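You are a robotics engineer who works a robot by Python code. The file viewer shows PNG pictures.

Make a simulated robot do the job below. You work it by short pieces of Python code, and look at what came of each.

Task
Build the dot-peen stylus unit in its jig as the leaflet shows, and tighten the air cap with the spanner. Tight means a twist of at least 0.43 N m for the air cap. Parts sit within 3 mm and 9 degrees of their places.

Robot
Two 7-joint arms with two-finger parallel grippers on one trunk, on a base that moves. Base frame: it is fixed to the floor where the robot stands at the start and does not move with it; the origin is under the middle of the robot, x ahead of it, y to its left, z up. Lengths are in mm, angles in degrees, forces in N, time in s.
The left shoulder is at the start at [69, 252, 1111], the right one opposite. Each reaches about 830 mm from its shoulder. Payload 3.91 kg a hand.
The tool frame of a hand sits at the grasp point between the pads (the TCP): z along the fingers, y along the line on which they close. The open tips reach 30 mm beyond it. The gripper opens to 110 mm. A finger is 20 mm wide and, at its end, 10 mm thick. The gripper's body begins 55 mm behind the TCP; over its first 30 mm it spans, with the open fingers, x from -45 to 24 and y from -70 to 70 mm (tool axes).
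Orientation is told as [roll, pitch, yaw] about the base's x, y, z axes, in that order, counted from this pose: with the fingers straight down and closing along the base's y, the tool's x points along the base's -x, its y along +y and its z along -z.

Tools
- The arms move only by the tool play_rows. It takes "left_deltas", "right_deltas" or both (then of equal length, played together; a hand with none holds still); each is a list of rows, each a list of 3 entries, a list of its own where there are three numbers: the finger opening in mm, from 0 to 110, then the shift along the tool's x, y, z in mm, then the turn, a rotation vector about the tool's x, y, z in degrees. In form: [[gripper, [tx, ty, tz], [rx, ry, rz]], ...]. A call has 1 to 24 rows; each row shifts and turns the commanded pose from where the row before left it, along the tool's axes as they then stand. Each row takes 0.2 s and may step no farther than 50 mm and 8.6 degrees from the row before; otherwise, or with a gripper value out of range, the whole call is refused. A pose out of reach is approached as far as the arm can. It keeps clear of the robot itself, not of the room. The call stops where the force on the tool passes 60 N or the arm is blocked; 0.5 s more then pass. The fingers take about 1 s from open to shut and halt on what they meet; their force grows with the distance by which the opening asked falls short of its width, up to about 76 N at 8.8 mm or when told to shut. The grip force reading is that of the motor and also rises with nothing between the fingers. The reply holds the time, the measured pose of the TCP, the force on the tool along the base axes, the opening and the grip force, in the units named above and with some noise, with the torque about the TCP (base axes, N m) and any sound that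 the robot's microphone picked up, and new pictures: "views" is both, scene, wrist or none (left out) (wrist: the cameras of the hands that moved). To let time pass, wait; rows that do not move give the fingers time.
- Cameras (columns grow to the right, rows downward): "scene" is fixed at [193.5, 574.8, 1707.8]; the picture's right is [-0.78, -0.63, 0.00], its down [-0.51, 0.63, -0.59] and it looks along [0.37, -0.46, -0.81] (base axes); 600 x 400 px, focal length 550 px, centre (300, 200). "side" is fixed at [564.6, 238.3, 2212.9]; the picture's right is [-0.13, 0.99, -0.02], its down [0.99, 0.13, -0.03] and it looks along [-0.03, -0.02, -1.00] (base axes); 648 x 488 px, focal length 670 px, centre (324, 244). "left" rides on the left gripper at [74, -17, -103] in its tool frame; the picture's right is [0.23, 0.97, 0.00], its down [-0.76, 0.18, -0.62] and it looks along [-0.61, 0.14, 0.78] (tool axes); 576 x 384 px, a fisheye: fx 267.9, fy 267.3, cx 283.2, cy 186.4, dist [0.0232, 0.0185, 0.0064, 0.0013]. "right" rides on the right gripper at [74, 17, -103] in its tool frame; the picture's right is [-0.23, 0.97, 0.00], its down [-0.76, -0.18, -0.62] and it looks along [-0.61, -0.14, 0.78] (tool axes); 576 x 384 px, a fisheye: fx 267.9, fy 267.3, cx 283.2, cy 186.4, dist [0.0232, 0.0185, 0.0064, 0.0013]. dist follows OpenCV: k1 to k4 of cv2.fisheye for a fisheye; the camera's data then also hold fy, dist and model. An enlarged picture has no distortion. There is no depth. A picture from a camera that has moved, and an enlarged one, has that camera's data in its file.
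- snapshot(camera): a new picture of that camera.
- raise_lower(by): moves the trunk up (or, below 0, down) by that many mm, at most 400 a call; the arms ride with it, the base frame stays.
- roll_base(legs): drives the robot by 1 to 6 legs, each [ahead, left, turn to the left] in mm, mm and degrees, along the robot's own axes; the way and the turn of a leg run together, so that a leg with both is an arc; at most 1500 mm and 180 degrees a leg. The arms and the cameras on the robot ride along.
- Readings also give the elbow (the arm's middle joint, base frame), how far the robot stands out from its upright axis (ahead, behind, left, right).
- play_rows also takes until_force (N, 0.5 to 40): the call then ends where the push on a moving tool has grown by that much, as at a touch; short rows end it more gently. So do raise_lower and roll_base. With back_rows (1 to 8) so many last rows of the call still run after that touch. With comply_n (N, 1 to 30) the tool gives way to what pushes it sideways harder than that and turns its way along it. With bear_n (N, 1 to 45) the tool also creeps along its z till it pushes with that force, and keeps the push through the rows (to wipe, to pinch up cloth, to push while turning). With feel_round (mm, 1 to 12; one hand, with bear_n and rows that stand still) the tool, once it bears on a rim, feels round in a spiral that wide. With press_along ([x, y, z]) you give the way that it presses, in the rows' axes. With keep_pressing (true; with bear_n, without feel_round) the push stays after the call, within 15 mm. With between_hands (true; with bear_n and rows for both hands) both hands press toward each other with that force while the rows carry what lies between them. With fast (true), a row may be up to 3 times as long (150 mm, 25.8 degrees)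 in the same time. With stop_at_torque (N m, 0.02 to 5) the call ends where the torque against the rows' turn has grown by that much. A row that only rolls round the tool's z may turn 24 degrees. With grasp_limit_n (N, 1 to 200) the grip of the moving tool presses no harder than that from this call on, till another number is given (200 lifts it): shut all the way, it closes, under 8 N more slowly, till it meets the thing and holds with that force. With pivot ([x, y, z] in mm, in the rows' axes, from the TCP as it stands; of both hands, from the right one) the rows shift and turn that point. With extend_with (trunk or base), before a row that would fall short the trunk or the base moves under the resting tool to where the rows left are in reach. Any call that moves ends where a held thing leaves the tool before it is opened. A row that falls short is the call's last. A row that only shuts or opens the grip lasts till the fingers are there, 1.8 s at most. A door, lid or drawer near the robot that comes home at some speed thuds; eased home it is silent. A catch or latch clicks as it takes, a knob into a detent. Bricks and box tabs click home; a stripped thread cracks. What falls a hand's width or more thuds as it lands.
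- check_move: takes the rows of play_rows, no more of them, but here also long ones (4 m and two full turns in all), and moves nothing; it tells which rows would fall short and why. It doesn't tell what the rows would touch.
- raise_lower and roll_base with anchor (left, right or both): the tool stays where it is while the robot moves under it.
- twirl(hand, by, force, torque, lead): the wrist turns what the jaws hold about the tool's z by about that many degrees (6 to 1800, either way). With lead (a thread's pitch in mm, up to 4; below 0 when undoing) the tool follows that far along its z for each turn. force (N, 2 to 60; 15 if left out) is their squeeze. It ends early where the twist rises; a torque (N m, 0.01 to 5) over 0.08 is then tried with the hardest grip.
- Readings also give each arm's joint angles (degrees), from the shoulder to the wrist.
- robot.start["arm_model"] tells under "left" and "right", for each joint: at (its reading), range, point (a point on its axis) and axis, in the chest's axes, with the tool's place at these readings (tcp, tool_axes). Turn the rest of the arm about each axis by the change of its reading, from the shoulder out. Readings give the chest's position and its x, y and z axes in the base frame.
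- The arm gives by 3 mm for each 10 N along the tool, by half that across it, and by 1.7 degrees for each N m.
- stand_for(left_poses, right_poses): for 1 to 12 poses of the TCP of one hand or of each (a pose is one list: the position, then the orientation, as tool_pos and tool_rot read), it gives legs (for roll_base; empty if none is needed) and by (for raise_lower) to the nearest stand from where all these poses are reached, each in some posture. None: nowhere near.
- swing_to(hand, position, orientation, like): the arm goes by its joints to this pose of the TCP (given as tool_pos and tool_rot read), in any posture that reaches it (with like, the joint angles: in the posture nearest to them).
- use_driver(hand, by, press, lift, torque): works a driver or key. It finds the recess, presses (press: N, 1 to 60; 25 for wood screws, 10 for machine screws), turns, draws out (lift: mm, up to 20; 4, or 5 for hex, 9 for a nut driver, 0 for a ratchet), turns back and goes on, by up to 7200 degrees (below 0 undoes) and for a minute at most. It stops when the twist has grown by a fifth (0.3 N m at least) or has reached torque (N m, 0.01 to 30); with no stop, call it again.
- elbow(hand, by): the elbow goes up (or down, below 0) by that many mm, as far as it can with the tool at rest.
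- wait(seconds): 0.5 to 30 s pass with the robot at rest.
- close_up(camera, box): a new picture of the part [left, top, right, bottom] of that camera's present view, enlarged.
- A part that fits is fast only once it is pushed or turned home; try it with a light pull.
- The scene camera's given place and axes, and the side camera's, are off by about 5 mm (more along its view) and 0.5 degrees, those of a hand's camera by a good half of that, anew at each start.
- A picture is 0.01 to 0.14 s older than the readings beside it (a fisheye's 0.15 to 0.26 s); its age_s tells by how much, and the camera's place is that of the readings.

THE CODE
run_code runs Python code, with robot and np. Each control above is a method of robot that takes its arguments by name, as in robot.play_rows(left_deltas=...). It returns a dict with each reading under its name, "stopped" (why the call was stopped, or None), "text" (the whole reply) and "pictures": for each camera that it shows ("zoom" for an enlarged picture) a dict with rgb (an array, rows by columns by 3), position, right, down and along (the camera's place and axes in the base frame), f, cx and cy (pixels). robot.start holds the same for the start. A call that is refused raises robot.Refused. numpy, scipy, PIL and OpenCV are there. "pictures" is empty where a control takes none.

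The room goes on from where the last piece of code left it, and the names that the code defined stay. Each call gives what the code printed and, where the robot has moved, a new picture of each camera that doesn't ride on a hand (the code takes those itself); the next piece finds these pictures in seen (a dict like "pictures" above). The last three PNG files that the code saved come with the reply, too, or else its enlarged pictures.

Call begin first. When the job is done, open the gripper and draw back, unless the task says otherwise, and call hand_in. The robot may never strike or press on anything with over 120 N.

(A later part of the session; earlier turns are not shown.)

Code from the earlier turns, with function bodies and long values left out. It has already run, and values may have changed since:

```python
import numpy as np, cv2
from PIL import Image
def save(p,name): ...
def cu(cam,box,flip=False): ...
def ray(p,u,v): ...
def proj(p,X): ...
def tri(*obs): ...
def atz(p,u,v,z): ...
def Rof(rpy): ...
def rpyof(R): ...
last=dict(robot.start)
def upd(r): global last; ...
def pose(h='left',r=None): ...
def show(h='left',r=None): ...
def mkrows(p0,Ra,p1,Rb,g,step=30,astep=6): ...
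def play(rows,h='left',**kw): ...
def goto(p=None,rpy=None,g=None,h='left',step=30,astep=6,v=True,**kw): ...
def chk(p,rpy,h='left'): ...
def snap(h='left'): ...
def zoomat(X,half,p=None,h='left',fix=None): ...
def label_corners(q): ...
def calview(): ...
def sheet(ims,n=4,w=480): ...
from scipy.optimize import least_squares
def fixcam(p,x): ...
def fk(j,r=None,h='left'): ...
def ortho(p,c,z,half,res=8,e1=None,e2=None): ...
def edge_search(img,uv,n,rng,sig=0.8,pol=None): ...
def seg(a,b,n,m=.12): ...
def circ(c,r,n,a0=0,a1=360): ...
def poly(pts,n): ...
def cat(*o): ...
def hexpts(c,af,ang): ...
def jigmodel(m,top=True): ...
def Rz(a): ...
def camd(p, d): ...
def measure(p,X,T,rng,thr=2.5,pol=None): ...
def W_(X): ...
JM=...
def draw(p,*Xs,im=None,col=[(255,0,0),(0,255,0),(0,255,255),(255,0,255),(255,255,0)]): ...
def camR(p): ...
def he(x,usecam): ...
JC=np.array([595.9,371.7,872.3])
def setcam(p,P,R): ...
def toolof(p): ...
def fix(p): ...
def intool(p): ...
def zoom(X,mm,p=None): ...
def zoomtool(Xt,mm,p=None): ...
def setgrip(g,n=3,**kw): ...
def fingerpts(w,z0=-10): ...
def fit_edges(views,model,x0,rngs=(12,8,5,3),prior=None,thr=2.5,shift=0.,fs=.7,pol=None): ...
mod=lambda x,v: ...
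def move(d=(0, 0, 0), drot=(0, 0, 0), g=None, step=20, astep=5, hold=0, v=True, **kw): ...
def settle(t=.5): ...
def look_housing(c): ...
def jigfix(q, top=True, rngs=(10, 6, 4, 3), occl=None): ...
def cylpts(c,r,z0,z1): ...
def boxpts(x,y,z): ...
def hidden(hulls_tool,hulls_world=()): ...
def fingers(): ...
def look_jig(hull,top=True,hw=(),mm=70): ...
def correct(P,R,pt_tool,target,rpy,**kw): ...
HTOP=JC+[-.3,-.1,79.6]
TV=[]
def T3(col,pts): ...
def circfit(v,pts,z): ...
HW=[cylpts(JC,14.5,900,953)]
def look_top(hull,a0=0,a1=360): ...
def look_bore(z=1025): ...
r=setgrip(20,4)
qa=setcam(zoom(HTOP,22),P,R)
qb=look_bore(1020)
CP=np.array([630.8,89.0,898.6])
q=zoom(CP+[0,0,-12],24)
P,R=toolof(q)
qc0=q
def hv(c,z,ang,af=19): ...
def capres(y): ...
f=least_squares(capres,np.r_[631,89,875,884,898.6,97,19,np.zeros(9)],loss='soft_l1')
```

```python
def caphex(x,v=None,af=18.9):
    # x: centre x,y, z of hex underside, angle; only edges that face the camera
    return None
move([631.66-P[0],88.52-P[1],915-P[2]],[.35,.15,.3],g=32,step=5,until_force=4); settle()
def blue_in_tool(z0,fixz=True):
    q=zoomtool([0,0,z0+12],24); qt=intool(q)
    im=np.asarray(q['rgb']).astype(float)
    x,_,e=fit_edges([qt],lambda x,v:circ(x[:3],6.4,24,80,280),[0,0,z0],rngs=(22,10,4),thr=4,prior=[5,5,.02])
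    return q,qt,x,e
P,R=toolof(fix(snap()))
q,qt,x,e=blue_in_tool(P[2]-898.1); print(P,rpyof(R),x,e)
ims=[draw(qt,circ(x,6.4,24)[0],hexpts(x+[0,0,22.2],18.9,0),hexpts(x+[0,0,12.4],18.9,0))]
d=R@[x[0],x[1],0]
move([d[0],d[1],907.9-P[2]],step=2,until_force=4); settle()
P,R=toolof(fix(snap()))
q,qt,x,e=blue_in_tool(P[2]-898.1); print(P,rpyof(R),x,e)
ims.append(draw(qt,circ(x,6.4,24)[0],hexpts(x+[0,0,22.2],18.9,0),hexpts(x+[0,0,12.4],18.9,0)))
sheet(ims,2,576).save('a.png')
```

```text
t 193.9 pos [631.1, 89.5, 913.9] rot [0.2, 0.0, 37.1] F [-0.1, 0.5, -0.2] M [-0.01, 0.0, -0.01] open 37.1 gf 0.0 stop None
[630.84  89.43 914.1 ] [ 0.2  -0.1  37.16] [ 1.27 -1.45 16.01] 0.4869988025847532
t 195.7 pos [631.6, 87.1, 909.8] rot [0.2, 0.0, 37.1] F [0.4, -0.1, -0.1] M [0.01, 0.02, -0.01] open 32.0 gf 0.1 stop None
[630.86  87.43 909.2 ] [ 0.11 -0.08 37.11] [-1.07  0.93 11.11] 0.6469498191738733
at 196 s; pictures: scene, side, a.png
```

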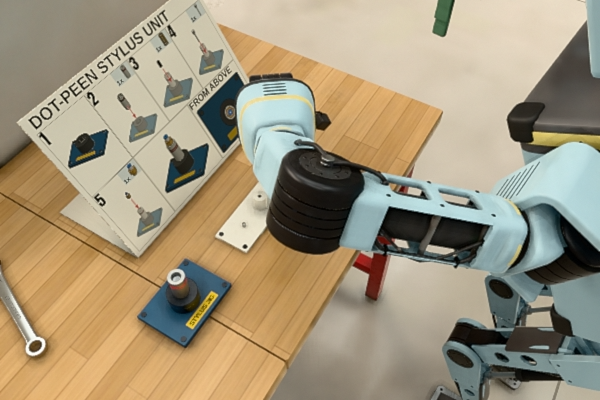

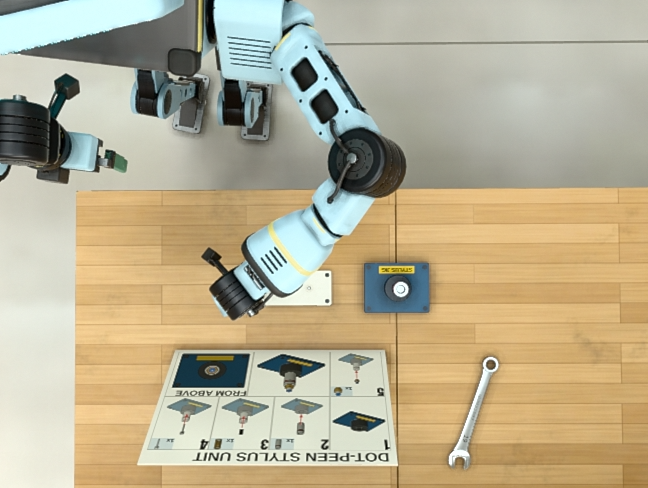

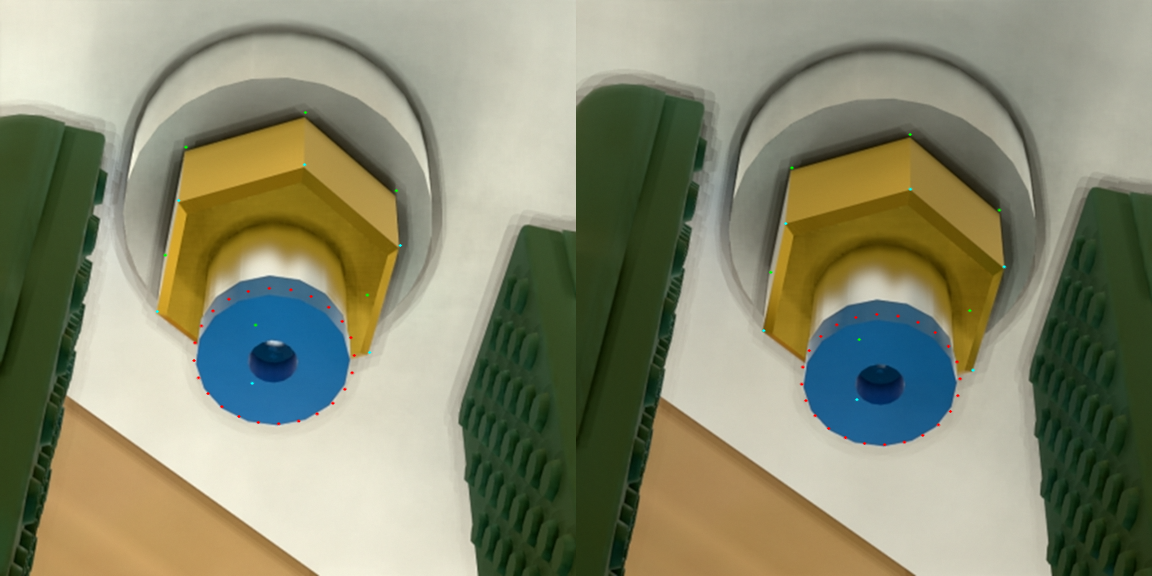

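```python
def capmodel(x,af=18.9):
    # x: centre x, y, z of the hex's upper outer edge, angle (tool frame; z points down)
    top=hexpts([x[0],x[1],x[2]],af,x[3]); bot=hexpts([x[0],x[1],x[2]+9.6],af,x[3]); inn=hexpts([x[0],x[1],x[2]-1],af-2,x[3])
    return cat(seg(top[5],top[0],10),seg(top[0],top[1],10),seg(inn[5],inn[0],8),seg(inn[0],inn[1],8),circ([x[0],x[1],x[2]-12.4],6.15,20,80,280))
def cap_in_tool(x0,pz=.02):
    q=zoomtool([0,0,x0[2]],24); qt=intool(q)
    x,_,e=fit_edges([qt],lambda x,v:circ([x[0],x[1],x0[2]-12.4],6.15,24,80,280),x0[:2],rngs=(18,9,4),thr=4)
    x,_,e=fit_edges([qt],lambda x,v:capmodel(x),np.r_[x,x0[2:]],rngs=(6,4,3),thr=2,prior=[5,5,pz,5])
    return qt,x,e
for i in range(4):
    P,R=toolof(fix(snap()))
    qt,x,e=cap_in_tool([0,0,P[2]-885.7,0]); print(P,x,e)
    dz=907.9-P[2]
    if abs(x[0])<.3 and abs(x[1])<.4 and abs(dz)<.7: break
    d=R@[x[0],x[1],0]*.85
    move([d[0],d[1],dz*.85],step=2); settle()
ims=[draw(qt,capmodel(x)[0])]
setgrip(0,3,grasp_limit_n=25); settle(); show()
qt,x,e=cap_in_tool(x); print(x,e); ims.append(draw(qt,capmodel(x)[0]))
move([0,0,14],step=2,until_force=6)
if not last['stopped']: move([0,0,40],step=10)
settle()
qt,x,e=cap_in_tool(x); print(x,e); ims.append(draw(qt,capmodel(x)[0])); CAPT=x.copy()
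sheet(ims,3,576).save('a.png')
```

```text
[630.86  87.43 909.2 ] [-1.11  0.95 23.48  0.05] 0.425277457854351
t 196.7 pos [631.2, 89.1, 907.2] rot [0.2, 0.0, 37.1] F [-0.3, 0.3, 0.3] M [0.0, 0.03, 0.03] open 32.0 gf 0.0 stop None
[631.12  88.93 907.76] [ 0.02 -0.16 22.03  0.2 ] 0.3295942310582527
t 199.2 pos [631.1, 89.1, 907.4] rot [0.2, 0.0, 37.1] F [-0.6, 0.6, 0.5] M [0.01, 0.03, -0.01] open 18.0 gf 22.3 stop None
t 199.7 pos [631.1, 89.1, 907.4] rot [0.2, 0.0, 37.1] F [0.2, 0.1, 0.1] M [0.01, 0.02, -0.04] open 18.0 gf 22.1 stop None
[ 0.1   0.02 22.01  0.25] 0.33824307741775744
t 201.6 pos [632.1, 88.5, 920.6] rot [0.2, 0.0, 37.1] F [0.2, 0.5, 0.3] M [0.01, 0.0, -0.04] open 18.0 gf 22.2 stop None
t 202.8 pos [630.6, 87.7, 960.4] rot [0.2, 0.0, 37.1] F [0.8, 0.1, -1.4] M [0.0, 0.03, 0.02] open 18.0 gf 22.1 stop None
[ 0.1   0.03 21.99  0.58] 0.3693915268070709
at 203 s; pictures: scene, side, a.png
```

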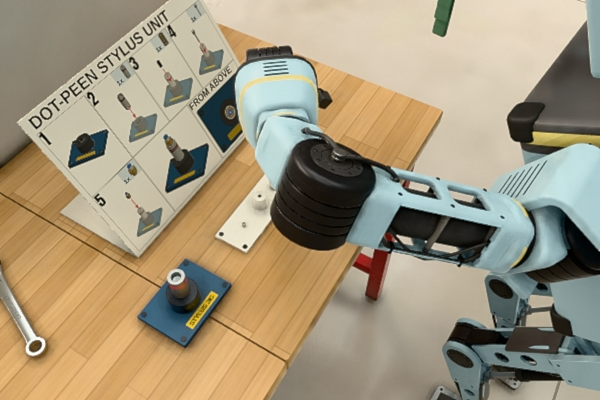

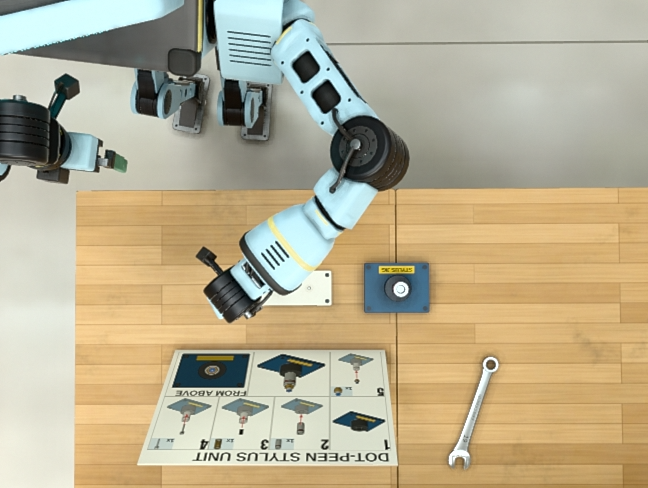

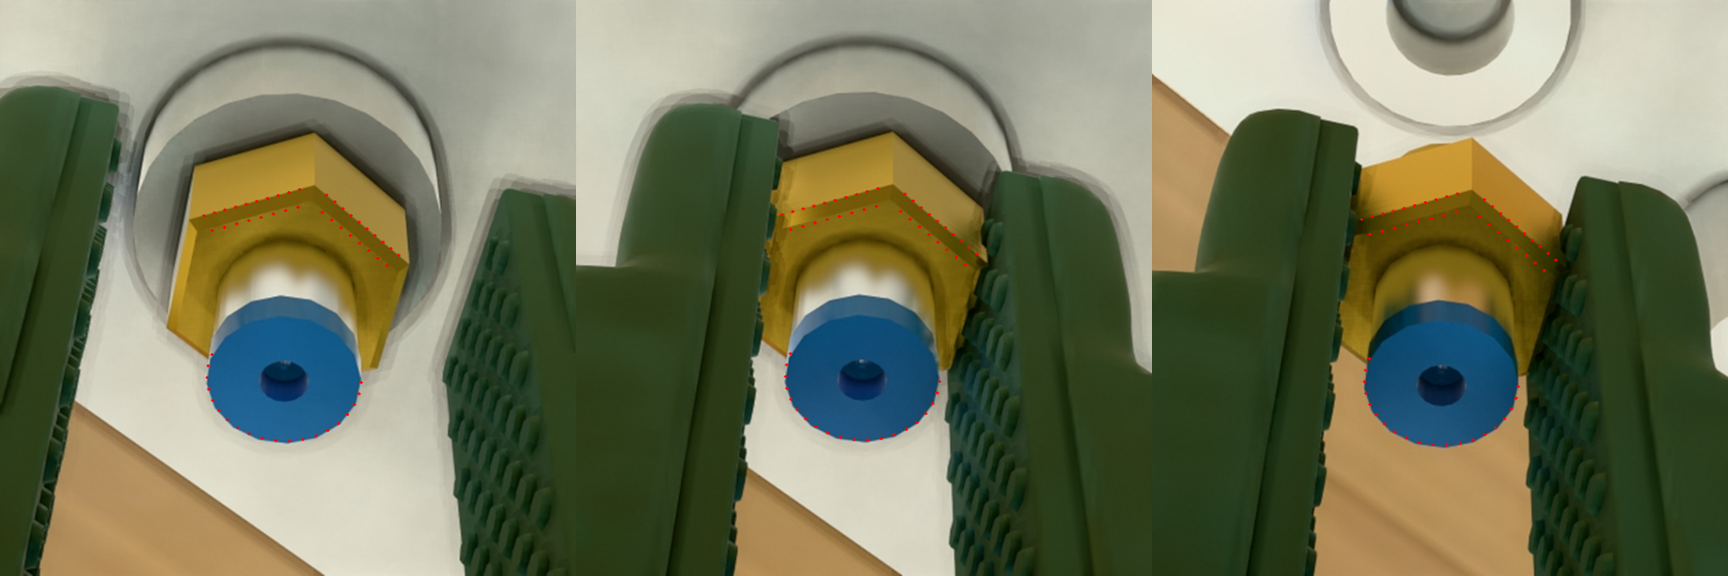

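```python
goto([628,89,1025],[0,0,37],step=20)
goto([HTOP[0],HTOP[1],1020],[0,0,67],step=25)
print(last['left_joint angles'],[l for l in last['text'].split('\n') if 'allow' in l])
CB=np.array([0.1,0.03,39.7]); HULL=[cylpts(CB,11.2,21,32),cylpts(CB,7.5,9,40)]
q,x,P,R,Xs=look_top(HULL); xh=x.copy(); ims=[draw(q,Xs)]
correct(P,R,CB,xh+[0,0,5],[0,0,67],step=5)
for i in range(4):
    q,x,P,R,Xs=look_top(HULL); e=P+R@CB-xh; print('stub rel. bore',e)
    if np.hypot(*e[:2])<.3 and max(abs(rpyof(R)[:2]))<.35: break
    if max(abs(rpyof(R)[:2]))>=.35: correct(P,R,CB,xh+[0,0,3],[0,0,67],step=3)
    else: move([-e[0]*.85,-e[1]*.85,3-e[2]],step=2)
ims.append(draw(q,Xs,circ(CB,7.2,24)[0]@R.T+P))
sheet(ims,2,576).save('a.png')
```

```text
t 204.4 pos [627.8, 89.7, 1026.4] rot [0.2, 0.0, 37.1] F [-0.2, 0.0, -0.8] M [0.01, 0.01, -0.02] open 18.0 gf 22.0 stop None
t 207.3 pos [597.2, 371.3, 1019.1] rot [-0.2, -0.4, 66.7] F [0.6, 0.1, -0.3] M [-0.01, -0.01, 0.01] open 18.0 gf 22.5 stop None
[-19.0, 113.8, 47.3, 76.8, 105.8, -90.2, 71.3] ["left joints allow a turn about the tool's z of: [240.0, -100.0]"]
jig fix [ 0.38 -0.06  0.07 -0.03 -0.01  0.07] err 0.21 131 tool [ 597.53  371.58 1019.29] [-0.31 -0.3  66.74]
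housing top [ 0.14 -0.24 78.95] err 0.22 93
t 209.0 pos [594.8, 371.8, 996.3] rot [-0.1, 0.2, 67.3] F [-0.3, 0.5, -1.4] M [0.03, -0.01, 0.0] open 18.0 gf 22.0 stop None
jig fix [ 0.82 -0.22 -0.14  0.02 -0.01  0.  ] err 0.21 131 tool [595.7  371.93 996.27] [-0.11  0.18 67.22]
housing top [ 0.12 -0.31 79.57] err 0.32 46
stub rel. bore [-0.39  0.25  5.32]
t 210.1 pos [595.3, 371.8, 992.9] rot [-0.1, 0.2, 67.2] F [-0.3, -0.2, -0.9] M [-0.01, 0.03, 0.03] open 18.0 gf 22.4 stop None
jig fix [ 0.83 -0.12  0.41  0.02 -0.   -0.02] err 0.23 130 tool [595.89 371.91 993.82] [-0.12  0.17 67.19]
housing top [ 0.15 -0.33 79.56] err 0.39 42
stub rel. bore [-0.19  0.22  2.88]
at 211 s; pictures: scene, side, a.png
```

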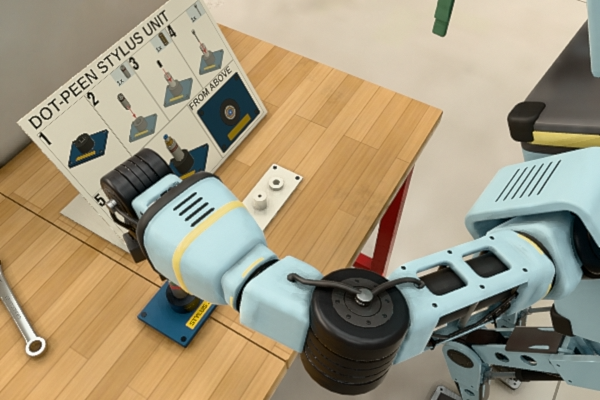

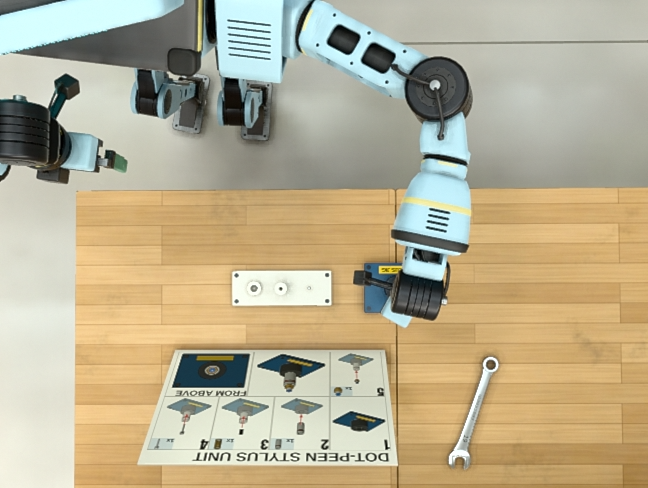

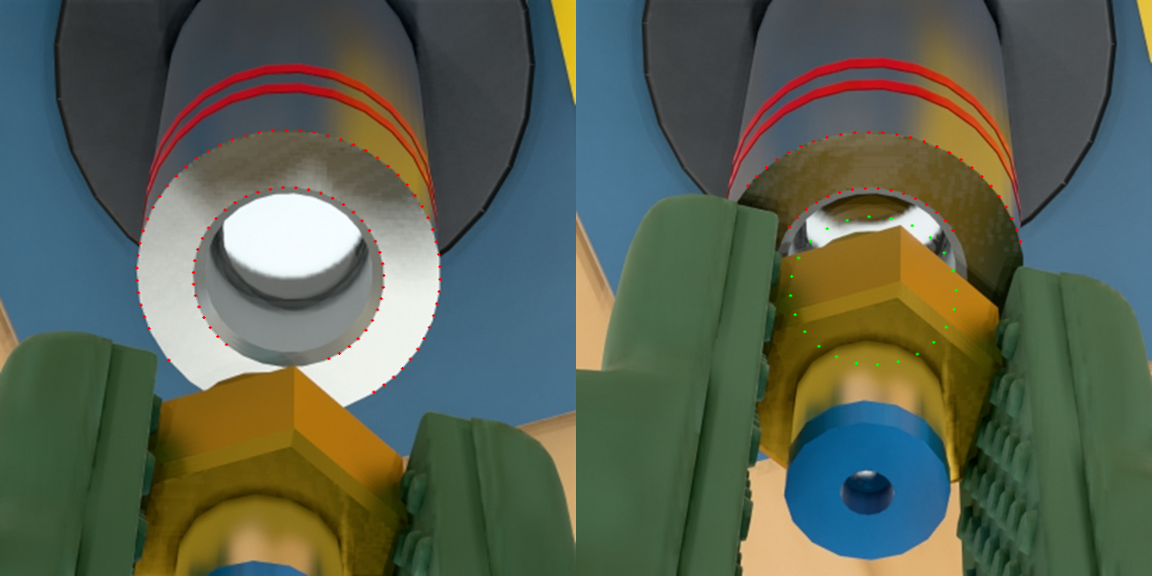

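```python
r=move([.15,-.15,-12],step=.8,until_force=3)
q,x,P,R,Xs=look_top(HULL); print('hex underside over rim',P+R@[0.1,0,31.7]-HTOP); show()
Image.fromarray(draw(q,Xs)).save('a.png')
```

```text
t 213.0 pos [596.6, 371.1, 989.0] rot [0.0, 0.1, 67.2] F [0.1, -0.3, 0.2] M [0.07, -0.01, -0.02] open 18.0 gf 22.6 stop stopped in row 10 (left hand): the force on the tool changed by as much as was asked; the commanded pose now lies on the row's line, as far along as the tool got
jig fix [ 0.61 -0.24  0.54 -0.02 -0.01  0.03] err 0.20 128 tool [596.19 371.38 988.93] [-0.04  0.1  67.23]
housing top [ 0.31 -0.47 79.6 ] err 0.26 20
hex underside over rim [ 0.55 -0.37  5.33]
t 213.6 pos [596.6, 371.2, 989.0] rot [0.0, 0.1, 67.2] F [0.3, 0.6, -0.4] M [0.09, 0.01, 0.02] open 18.0 gf 21.9 stop None
at 214 s; pictures: scene, side, a.png
```

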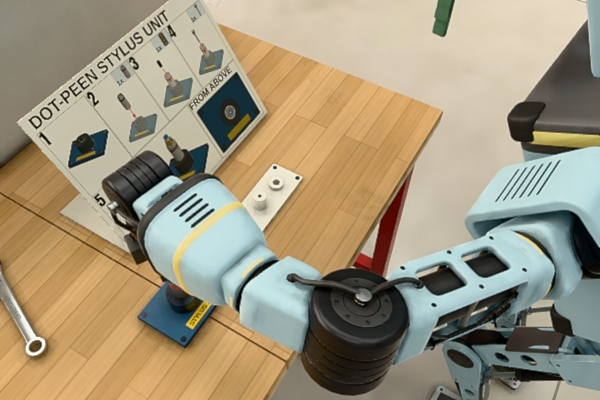

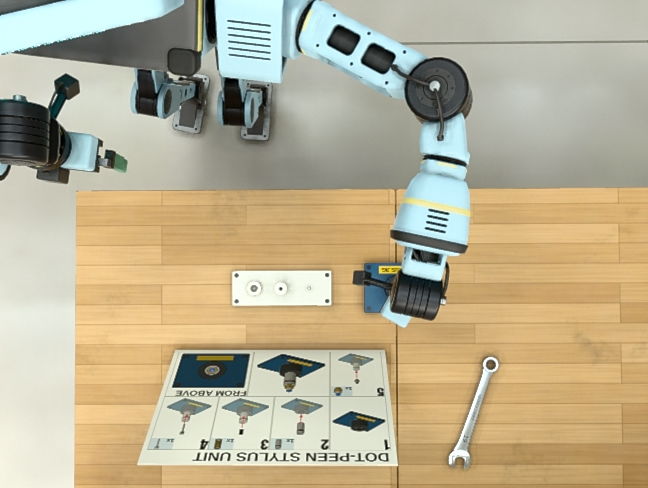

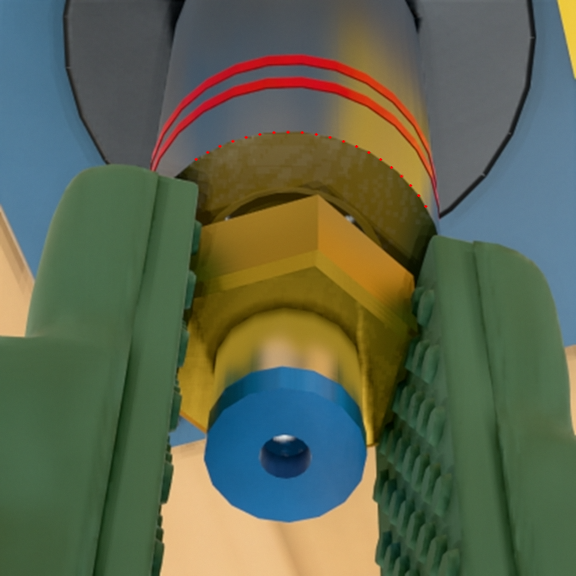

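```python
r=play([[0,[0,0,0],[0,0,0]]]*5,bear_n=5); show()
def gap():
    q,P,R=look_jig(HULL,hw=HW); g=P+R@[0.1,0,31.7]-HTOP; print('hex underside over rim',g); return g
gap()
for i in range(2):
    r=play([[0,[0,0,0],[0,0,7.5]]]*12,bear_n=5,stop_at_torque=0.12); show()
    print([l for l in r['text'].split('\n') if not l.startswith(('left','right','chest','trunk','robot','stands','clock'))])
    gap(); show()
    if r['stopped']: break
save(zoomtool([0,0,32],28),'a.png')
```

```text
t 214.8 pos [596.7, 370.9, 988.9] rot [0.1, 0.0, 67.1] F [0.4, 1.5, 3.8] M [0.09, 0.05, 0.01] open 18.0 gf 22.2 stop None
jig fix [ 0.68 -0.24  0.61 -0.01 -0.03  0.06] err 0.22 128 tool [596.33 371.07 988.92] [ 0.   -0.01 67.21]
hex underside over rim [ 0.69 -0.61  5.32]
t 218.2 pos [595.1, 371.9, 988.3] rot [-0.4, -0.1, -22.8] F [-1.5, 0.9, 3.6] M [0.03, 0.06, 0.01] open 18.0 gf 22.3 stop None
[]
jig fix [ 0.12 -1.07  0.61 -0.05  0.03 -0.01] err 0.23 128 tool [596.04 371.35 989.02] [ -0.25   0.19 -22.82]
hex underside over rim [ 0.2  -0.3   5.42]
t 218.7 pos [595.4, 371.6, 988.3] rot [-0.2, 0.2, -22.8] F [-1.9, 0.9, 3.8] M [0.06, 0.12, 0.05] open 18.0 gf 22.1 stop None
t 221.5 pos [595.4, 371.5, 988.0] rot [0.1, 0.2, -112.7] F [0.6, 2.6, 4.6] M [0.08, 0.19, 0.03] open 18.0 gf 22.2 stop None
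[]
jig fix [ 0.25 -0.06  0.41  0.04  0.01  0.06] err 0.23 106 tool [595.69 371.53 988.8 ] [   0.03    0.07 -112.68]
hex underside over rim [0.16 0.05 5.2 ]
t 222.0 pos [595.5, 371.6, 988.0] rot [0.0, 0.1, -112.7] F [-1.5, 2.2, 3.8] M [0.11, 0.11, 0.04] open 18.0 gf 22.2 stop None
at 222 s; pictures: scene, side, a.png
```

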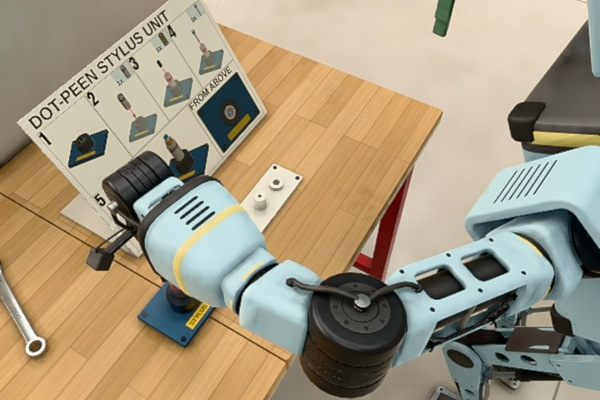

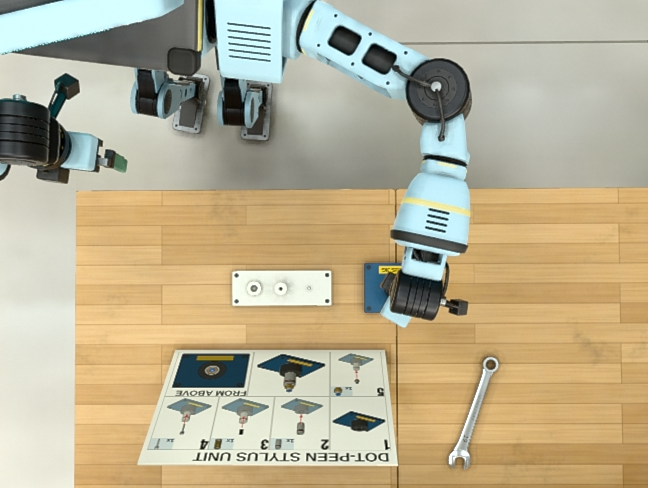

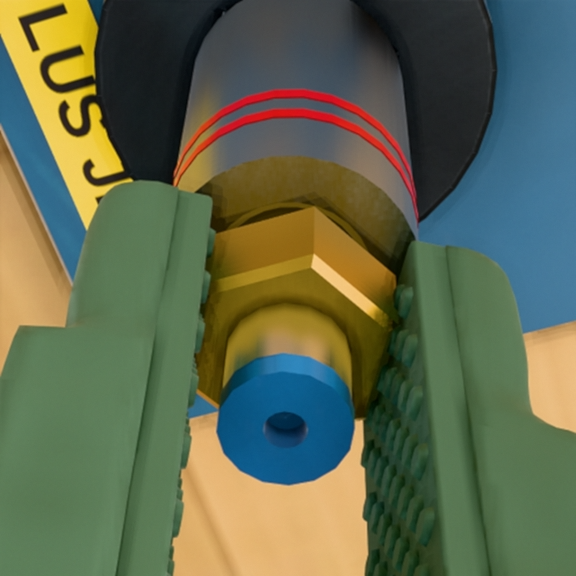

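```python
print([l for l in last['text'].split('\n') if 'allow' in l], last['left_joint angles'])
r=play([[0,[0,0,0],[0,0,5]]]*10+[[0,[0,0,0],[0,0,0]]]*4,bear_n=7,stop_at_torque=0.12); show()
gap(); print(last['text'])
qt,x,e=cap_in_tool(CAPT,pz=1); print(x,e)
Image.fromarray(draw(qt,capmodel(x)[0])).save('a.png')
```

```text
[] [-24.0, 112.2, 50.0, 78.2, 103.9, -87.7, -107.4]
t 224.9 pos [597.2, 370.8, 987.7] rot [0.1, 0.0, -162.7] F [-0.6, 0.3, 5.1] M [-0.02, 0.13, 0.01] open 18.0 gf 22.6 stop None
jig fix [-0.54  0.82  1.13  0.06  0.03 -0.02] err 0.36 88 tool [596.58 371.53 988.8 ] [   0.01   -0.15 -162.73]
hex underside over rim [ 1.   -0.07  5.2 ]
clock: 225.4
left_tool_pos: [597.2, 370.9, 987.7]
left_tool_rot: [0.1, -0.1, -162.7]
left_wrist_force: [-0.1, 1.0, 5.8]
left_mean force: [-0.18, 1.6, 5.0]
left_moment: [0.03, 0.03, 0.03]
left_opening: 18.0
left_gripper_force: 21.6
left_joint angles: [-24.8, 112.2, 50.8, 77.8, 103.8, -88.0, -157.5]
left_elbow: [292.9, 370.2, 1181.7]
right_tool_pos: [454.8, -160.1, 1218.7]
right_tool_rot: [-0.1, -0.2, -0.1]
right_wrist_force: [0.0, -0.2, -0.6]
right_mean force: [0.09, -0.02, 0.38]
right_moment: [0.0, 0.01, -0.03]
right_opening: 110.1
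right_gripper_force: 0.0
right_joint angles: [144.4, 4.7, -64.9, 88.4, -62.7, 115.2, -84.3]
right_elbow: [453.5, -432.3, 1266.0]
trunk travel left (down, up): [-374.0, 140.0]
robot x, y, heading: [89.4, -178.0, -0.1]
stands out: [599.0, 300.0, 626.0, 322.0]
chest position: [140.8, -180.5, 1119.9]
chest axes: [[0.8747, 0.0001, -0.4847], [-0.0001, 1.0, 0.0002], [0.4847, -0.0001, 0.8747]]
[ 0.61 -0.09 20.99  0.34] 0.790942682526397
at 225 s; pictures: scene, side, a.png
```

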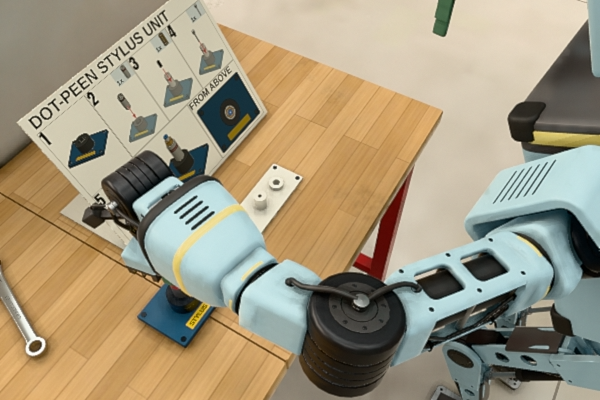

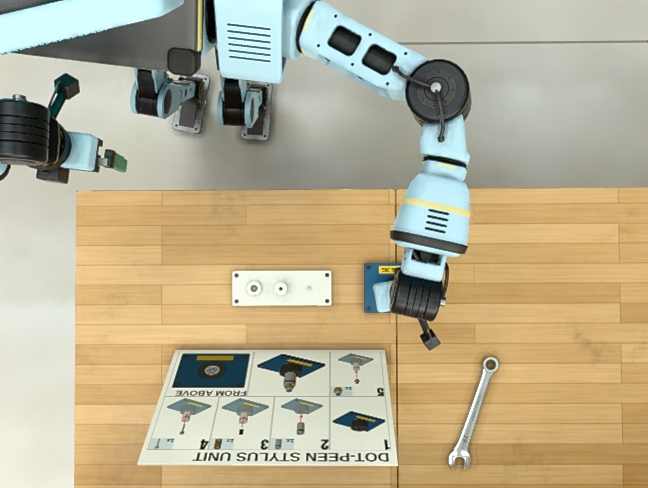

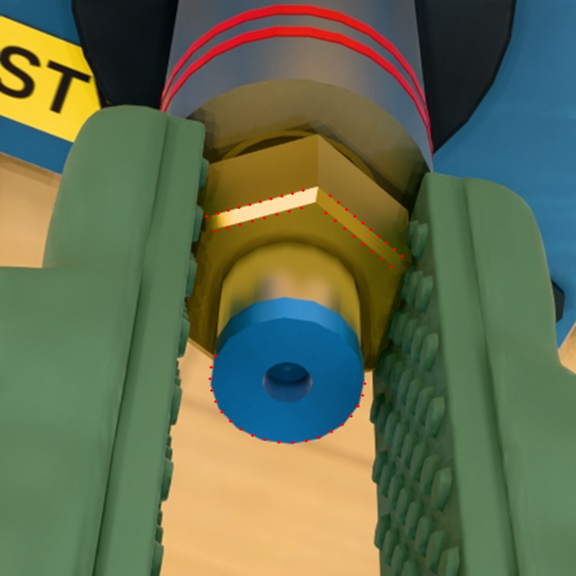

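```python
move([0,0,1.2],step=1)
setgrip(30,4)
qa=zoomtool([0,0,32],28)
move([0,0,40],step=10)
goto([HTOP[0],HTOP[1],1030],[0,0,7],astep=8,g=70)
R_=Rof([0,-48,7]); Pd=HTOP+[0,0,4]-R_@np.array([0,0,85]); print(Pd,chk(Pd,[0,-48,7]))
save(qa,'a.png')
```

```text
t 226.1 pos [597.1, 370.8, 987.7] rot [0.1, 0.0, -162.7] F [-1.3, 0.5, 4.6] M [-0.03, 0.08, 0.02] open 18.0 gf 22.0 stop None
t 227.7 pos [597.3, 371.0, 987.8] rot [0.1, -0.2, -162.8] F [-0.3, 0.5, 0.0] M [-0.01, 0.01, -0.02] open 29.9 gf 0.1 stop None
t 228.9 pos [595.7, 371.0, 1026.6] rot [0.1, -0.1, -162.8] F [-1.0, -0.8, -1.1] M [-0.01, -0.02, 0.03] open 29.9 gf 0.1 stop None
t 233.8 pos [596.2, 371.9, 1029.4] rot [-0.1, -0.3, 7.1] F [0.5, -0.1, -0.1] M [0.03, 0.01, 0.0] open 69.9 gf 0.0 stop None
[ 532.9   363.9  1012.78] every row is in reach
at 234 s; pictures: scene, side, a.png
```

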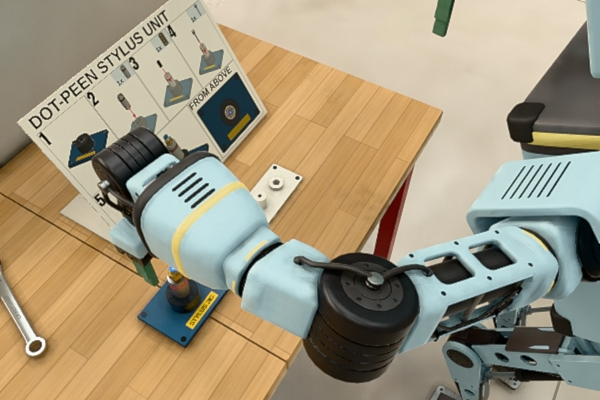

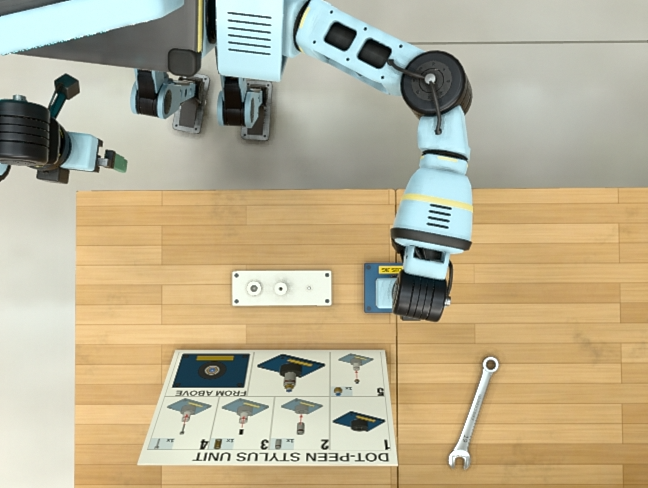

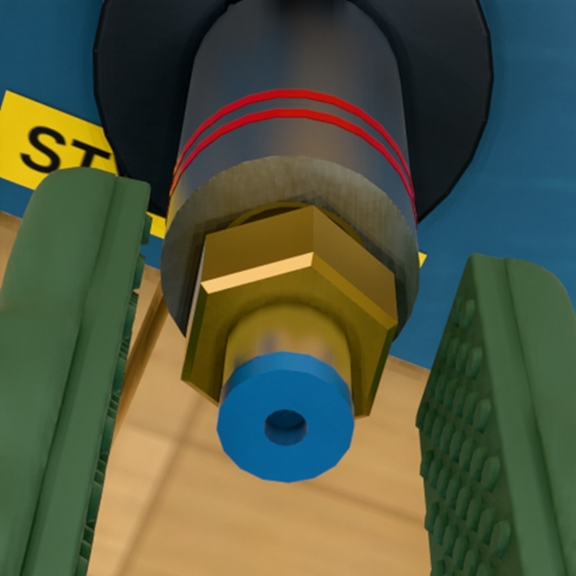

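```python
def side_look():
    goto([525,363,1030],[0,-48,7],g=70)
    goto([520,363,985],[0,-48,7],step=15); settle()
    return zoom(HTOP+[0,0,8],22), zoom(HTOP+[0,0,-30],70)
qs,qw=side_look()
sheet([qs['rgb'],draw(qw,circ(HTOP,13.4,24)[0],W_(jigmodel(JM)[0]))],2,576).save('a.png')
```

```text
t 235.8 pos [526.0, 361.9, 1030.0] rot [0.6, -47.8, 6.4] F [0.0, -0.6, -0.1] M [-0.01, -0.02, -0.01] open 69.9 gf 0.0 stop None
t 237.1 pos [518.5, 362.6, 986.1] rot [0.1, -48.0, 6.9] F [1.9, 0.1, 0.6] M [-0.01, 0.04, 0.0] open 69.9 gf 0.0 stop None
at 238 s; pictures: scene, side, a.png
```

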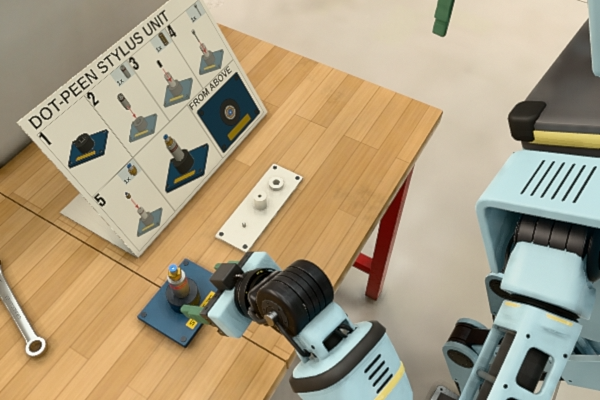

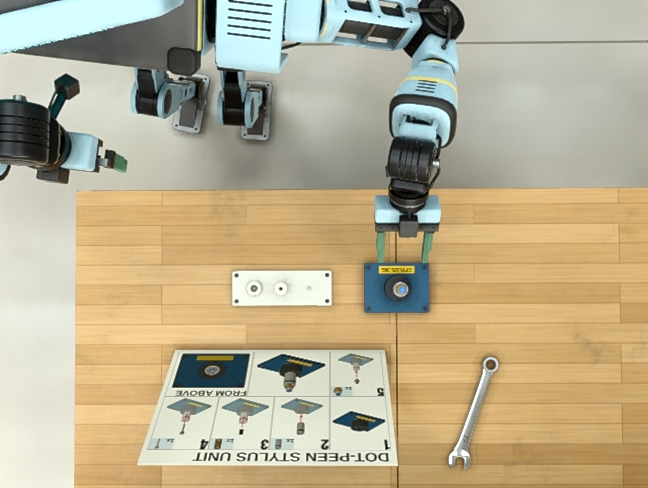

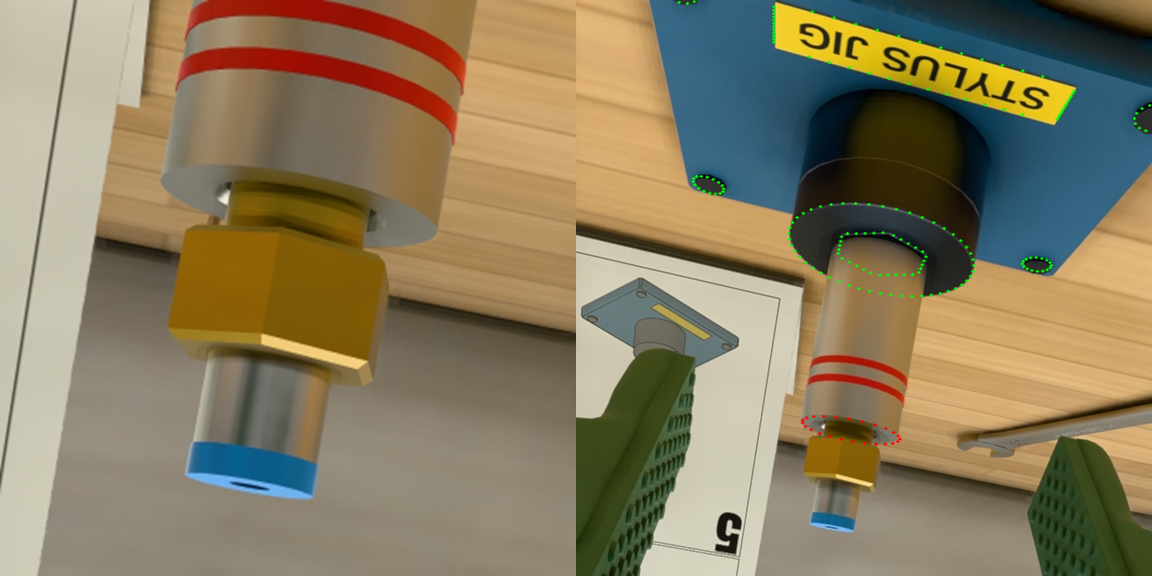

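```python
def cap_side(qs,ang,z0):
    # housing rim first, then the cap's edges
    cam=qs['position']; b=np.degrees(np.arctan2(cam[1]-HTOP[1],cam[0]-HTOP[0]))
    def m1(x,v):
        X,T=circ(x[:3],13.44,40,b-100,b+100)
        o=[(X,T)]
        for s in(-1,1):
            p_=np.array([x[0]+13.44*np.cos(np.radians(b+s*86)),x[1]+13.44*np.sin(np.radians(b+s*86)),x[2]])
            o.append(seg(p_-[0,0,1],p_-[0,0,7],6))
        return cat(*o)
    xh,_,e1=fit_edges([qs],m1,HTOP,rngs=(16,8,4),thr=2,prior=[.1,3,3])
    def m2(x,v):
        o=[]; H=hexpts([x[0],x[1],x[2]],18.9,x[3])
        for i in range(6):
            mid=(H[i]+H[(i+1)%6])/2
            if (mid[:2]-x[:2])@(cam[:2]-x[:2])>9.45*60: o.append(seg(H[i],H[(i+1)%6],10))
            if (H[i][:2]-x[:2])@(cam[:2]-x[:2])>-300: o.append(seg(H[i],H[i]-[0,0,9.6],8))
        o.append(circ([x[0],x[1],x[2]+12.4],6.15,24)); o.append(circ([x[0],x[1],x[2]+9.6],6.15,14,b-80,b+80))
        return cat(*o)
    xc,_,e2=fit_edges([qs],m2,np.r_[xh[:2],xh[2]+z0,ang],rngs=(10,6,3),thr=2,prior=[.1,3,3,10])
    print('housing',xh-JC,'cap',xc[:3]-xh,'angle',xc[3],'gap',xc[2]-xh[2]-10.6,e1,e2)
    return draw(qs,m1(xh,qs)[0],m2(xc,qs)[0])
Image.fromarray(cap_side(qs,-162.7,14.8)).save('a.png')
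goto([525,363,1030],[0,-48,7]); goto([596,371.5,1030],[0,0,7]); 
goto([596,371.5,1015],[0,0,137.3],astep=8,g=32); print(last['left_joint angles'])
q,P,R=look_jig([],hw=HW+[cylpts(JC,11.5,953,980)])
```

```text
housing [ 0.48 -0.58 79.18] cap [-2.61 -0.54 14.95] angle -162.6682252003001 gap 4.346724274305894 0.40775176515368455 1.0467281505525707
t 238.3 pos [525.2, 363.9, 1029.1] rot [-0.1, -48.0, 7.1] F [-0.5, -1.0, 0.2] M [0.02, 0.0, 0.01] open 69.9 gf 0.0 stop None
t 240.6 pos [597.9, 370.9, 1032.3] rot [-0.4, 0.4, 7.1] F [0.2, -0.1, 0.2] M [-0.02, 0.02, -0.01] open 69.9 gf 0.0 stop None
t 244.3 pos [594.0, 372.3, 1012.1] rot [-0.4, -0.1, 137.1] F [-0.3, 0.0, -0.4] M [0.01, 0.0, -0.01] open 32.0 gf 0.1 stop None
[-8.0, 120.0, 26.1, 77.6, 116.1, -81.4, 138.8]
jig fix [ 0.23  0.13  1.51  0.11 -0.05  0.09] err 0.36 97 tool [ 594.82  372.67 1014.37] [ -0.55  -0.11 137.21]
at 245 s; pictures: scene, side, a.png
```

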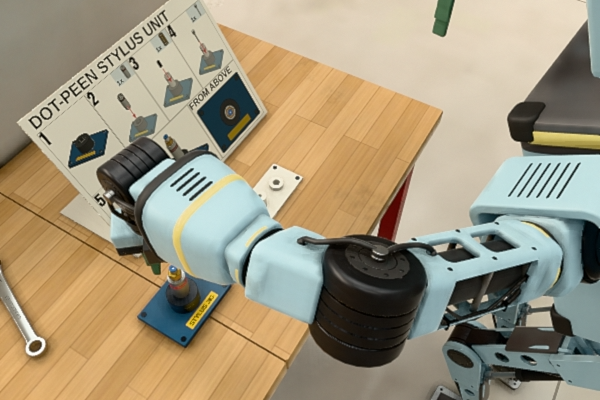

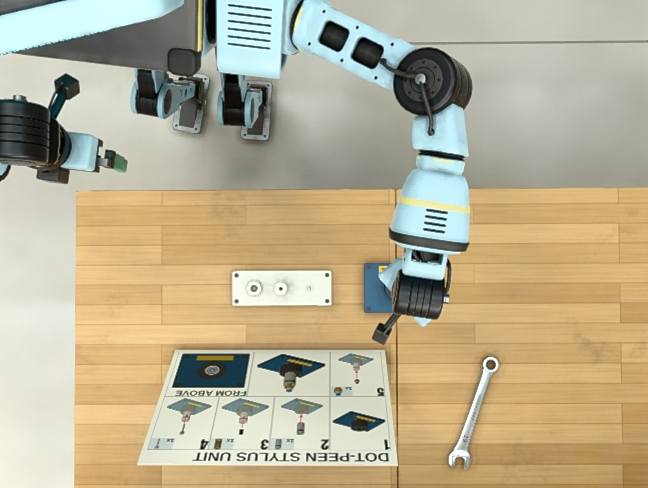

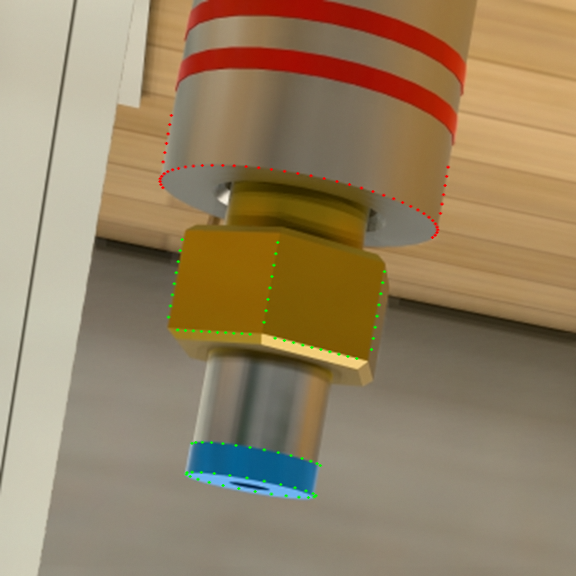

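```python
HC=np.array([596.0,371.4,951.9])
def centre_on_cap(P,R,ztop,yaw):
    # ztop: height of the hex's upper outer edge
    correct(P,R,np.array([0,0,22.]),[HC[0],HC[1],ztop],[0,0,yaw],step=4,until_force=4)
    for i in range(4):
        q,P,R=look_jig([],hw=HW+[cylpts(JC,11.5,953,980)])
        qt,x,e=cap_in_tool([0,0,P[2]-ztop,0]); print('cap in tool',x,e)
        dz=ztop+22-P[2]
        if abs(x[0])<.4 and abs(x[1])<.5 and abs(dz)<.8 and abs(x[3])<3: break
        d=R@[x[0],x[1],0]*.85
        move([d[0],d[1],dz*.85],[0,0,-x[3] if abs(x[3])>1.5 else 0],step=2)
    return qt,x
qt,x=centre_on_cap(P,R,951.9+14.8,137.3); ims=[draw(qt,capmodel(x)[0])]
setgrip(0,3,grasp_limit_n=20)
r=play([[0,[0,0,0],[0,0,0]]]*5,bear_n=5); show(); gap()
for i in range(3):
    r=play([[0,[0,0,0],[0,0,10]]]*10+[[0,[0,0,0],[0,0,0]]]*2,bear_n=5,stop_at_torque=0.12); show()
    gap()
    if r['stopped']: break
ims.append(zoomtool([0,0,22],24)['rgb'])
sheet(ims,2,576).save('a.png')
```

```text
t 246.7 pos [595.5, 370.5, 988.1] rot [0.2, 0.4, 137.1] F [0.3, -0.1, -0.3] M [0.0, 0.01, -0.01] open 32.0 gf 0.0 stop None
jig fix [ 0.43  0.51  0.22  0.17 -0.03  0.04] err 0.36 91 tool [595.73 371.47 988.46] [ -0.04   0.31 137.15]
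cap in tool [ 0.98 -0.29 21.74  0.18] 0.5850524134416138
t 247.6 pos [597.0, 371.1, 987.8] rot [0.0, 0.2, 137.3] F [0.7, -0.4, -0.7] M [0.0, 0.02, -0.04] open 32.0 gf 0.0 stop None
jig fix [-0.44 -0.95  0.25  0.09 -0.01 -0.02] err 0.37 88 tool [596.29 370.62 988.44] [ -0.07   0.32 137.15]
cap in tool [-0.02 -0.48 21.73  0.09] 0.6231340935593821
t 249.9 pos [597.1, 371.3, 987.8] rot [0.0, 0.4, 137.2] F [-0.5, 0.2, 0.2] M [-0.03, 0.0, 0.0] open 18.1 gf 21.3 stop None
t 251.1 pos [597.1, 371.2, 987.8] rot [0.1, 0.3, 137.2] F [-0.1, 0.8, 3.5] M [-0.02, 0.04, 0.03] open 18.1 gf 21.0 stop None
jig fix [-0.34 -0.93  0.3   0.14 -0.04 -0.01] err 0.36 87 tool [596.49 370.6  988.5 ] [ -0.08   0.24 137.17]
hex underside over rim [ 1.09 -1.12  4.9 ]
t 254.4 pos [595.9, 371.5, 988.3] rot [-0.1, 0.3, 37.3] F [-3.6, 1.0, 5.8] M [0.05, 0.16, 0.03] open 18.1 gf 20.4 stop None
jig fix [ 0.46 -0.1   0.1   0.04  0.03  0.05] err 0.18 128 tool [596.03 370.83 987.77] [-0.06  0.32 37.29]
hex underside over rim [ 0.23 -0.96  4.17]
t 257.7 pos [596.0, 371.8, 988.0] rot [0.0, -0.2, -62.9] F [-2.0, 1.4, 4.8] M [0.09, 0.13, 0.0] open 18.1 gf 20.6 stop None
jig fix [-0.02 -0.23 -0.14  0.04  0.3   0.05] err 0.14 126 tool [596.15 371.17 987.37] [ -0.3    0.05 -62.82]
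hex underside over rim [ 0.34 -0.39  3.77]
t 260.9 pos [595.2, 371.1, 986.9] rot [0.2, 0.1, -162.9] F [-0.9, 1.1, 5.2] M [0.07, 0.13, 0.0] open 18.1 gf 20.7 stop None
jig fix [0.41 0.15 0.72 0.05 0.04 0.05] err 0.36 91 tool [595.8  371.22 987.48] [   0.11    0.04 -162.8 ]
hex underside over rim [ 0.34 -0.4   3.88]
at 261 s; pictures: scene, side, a.png
```

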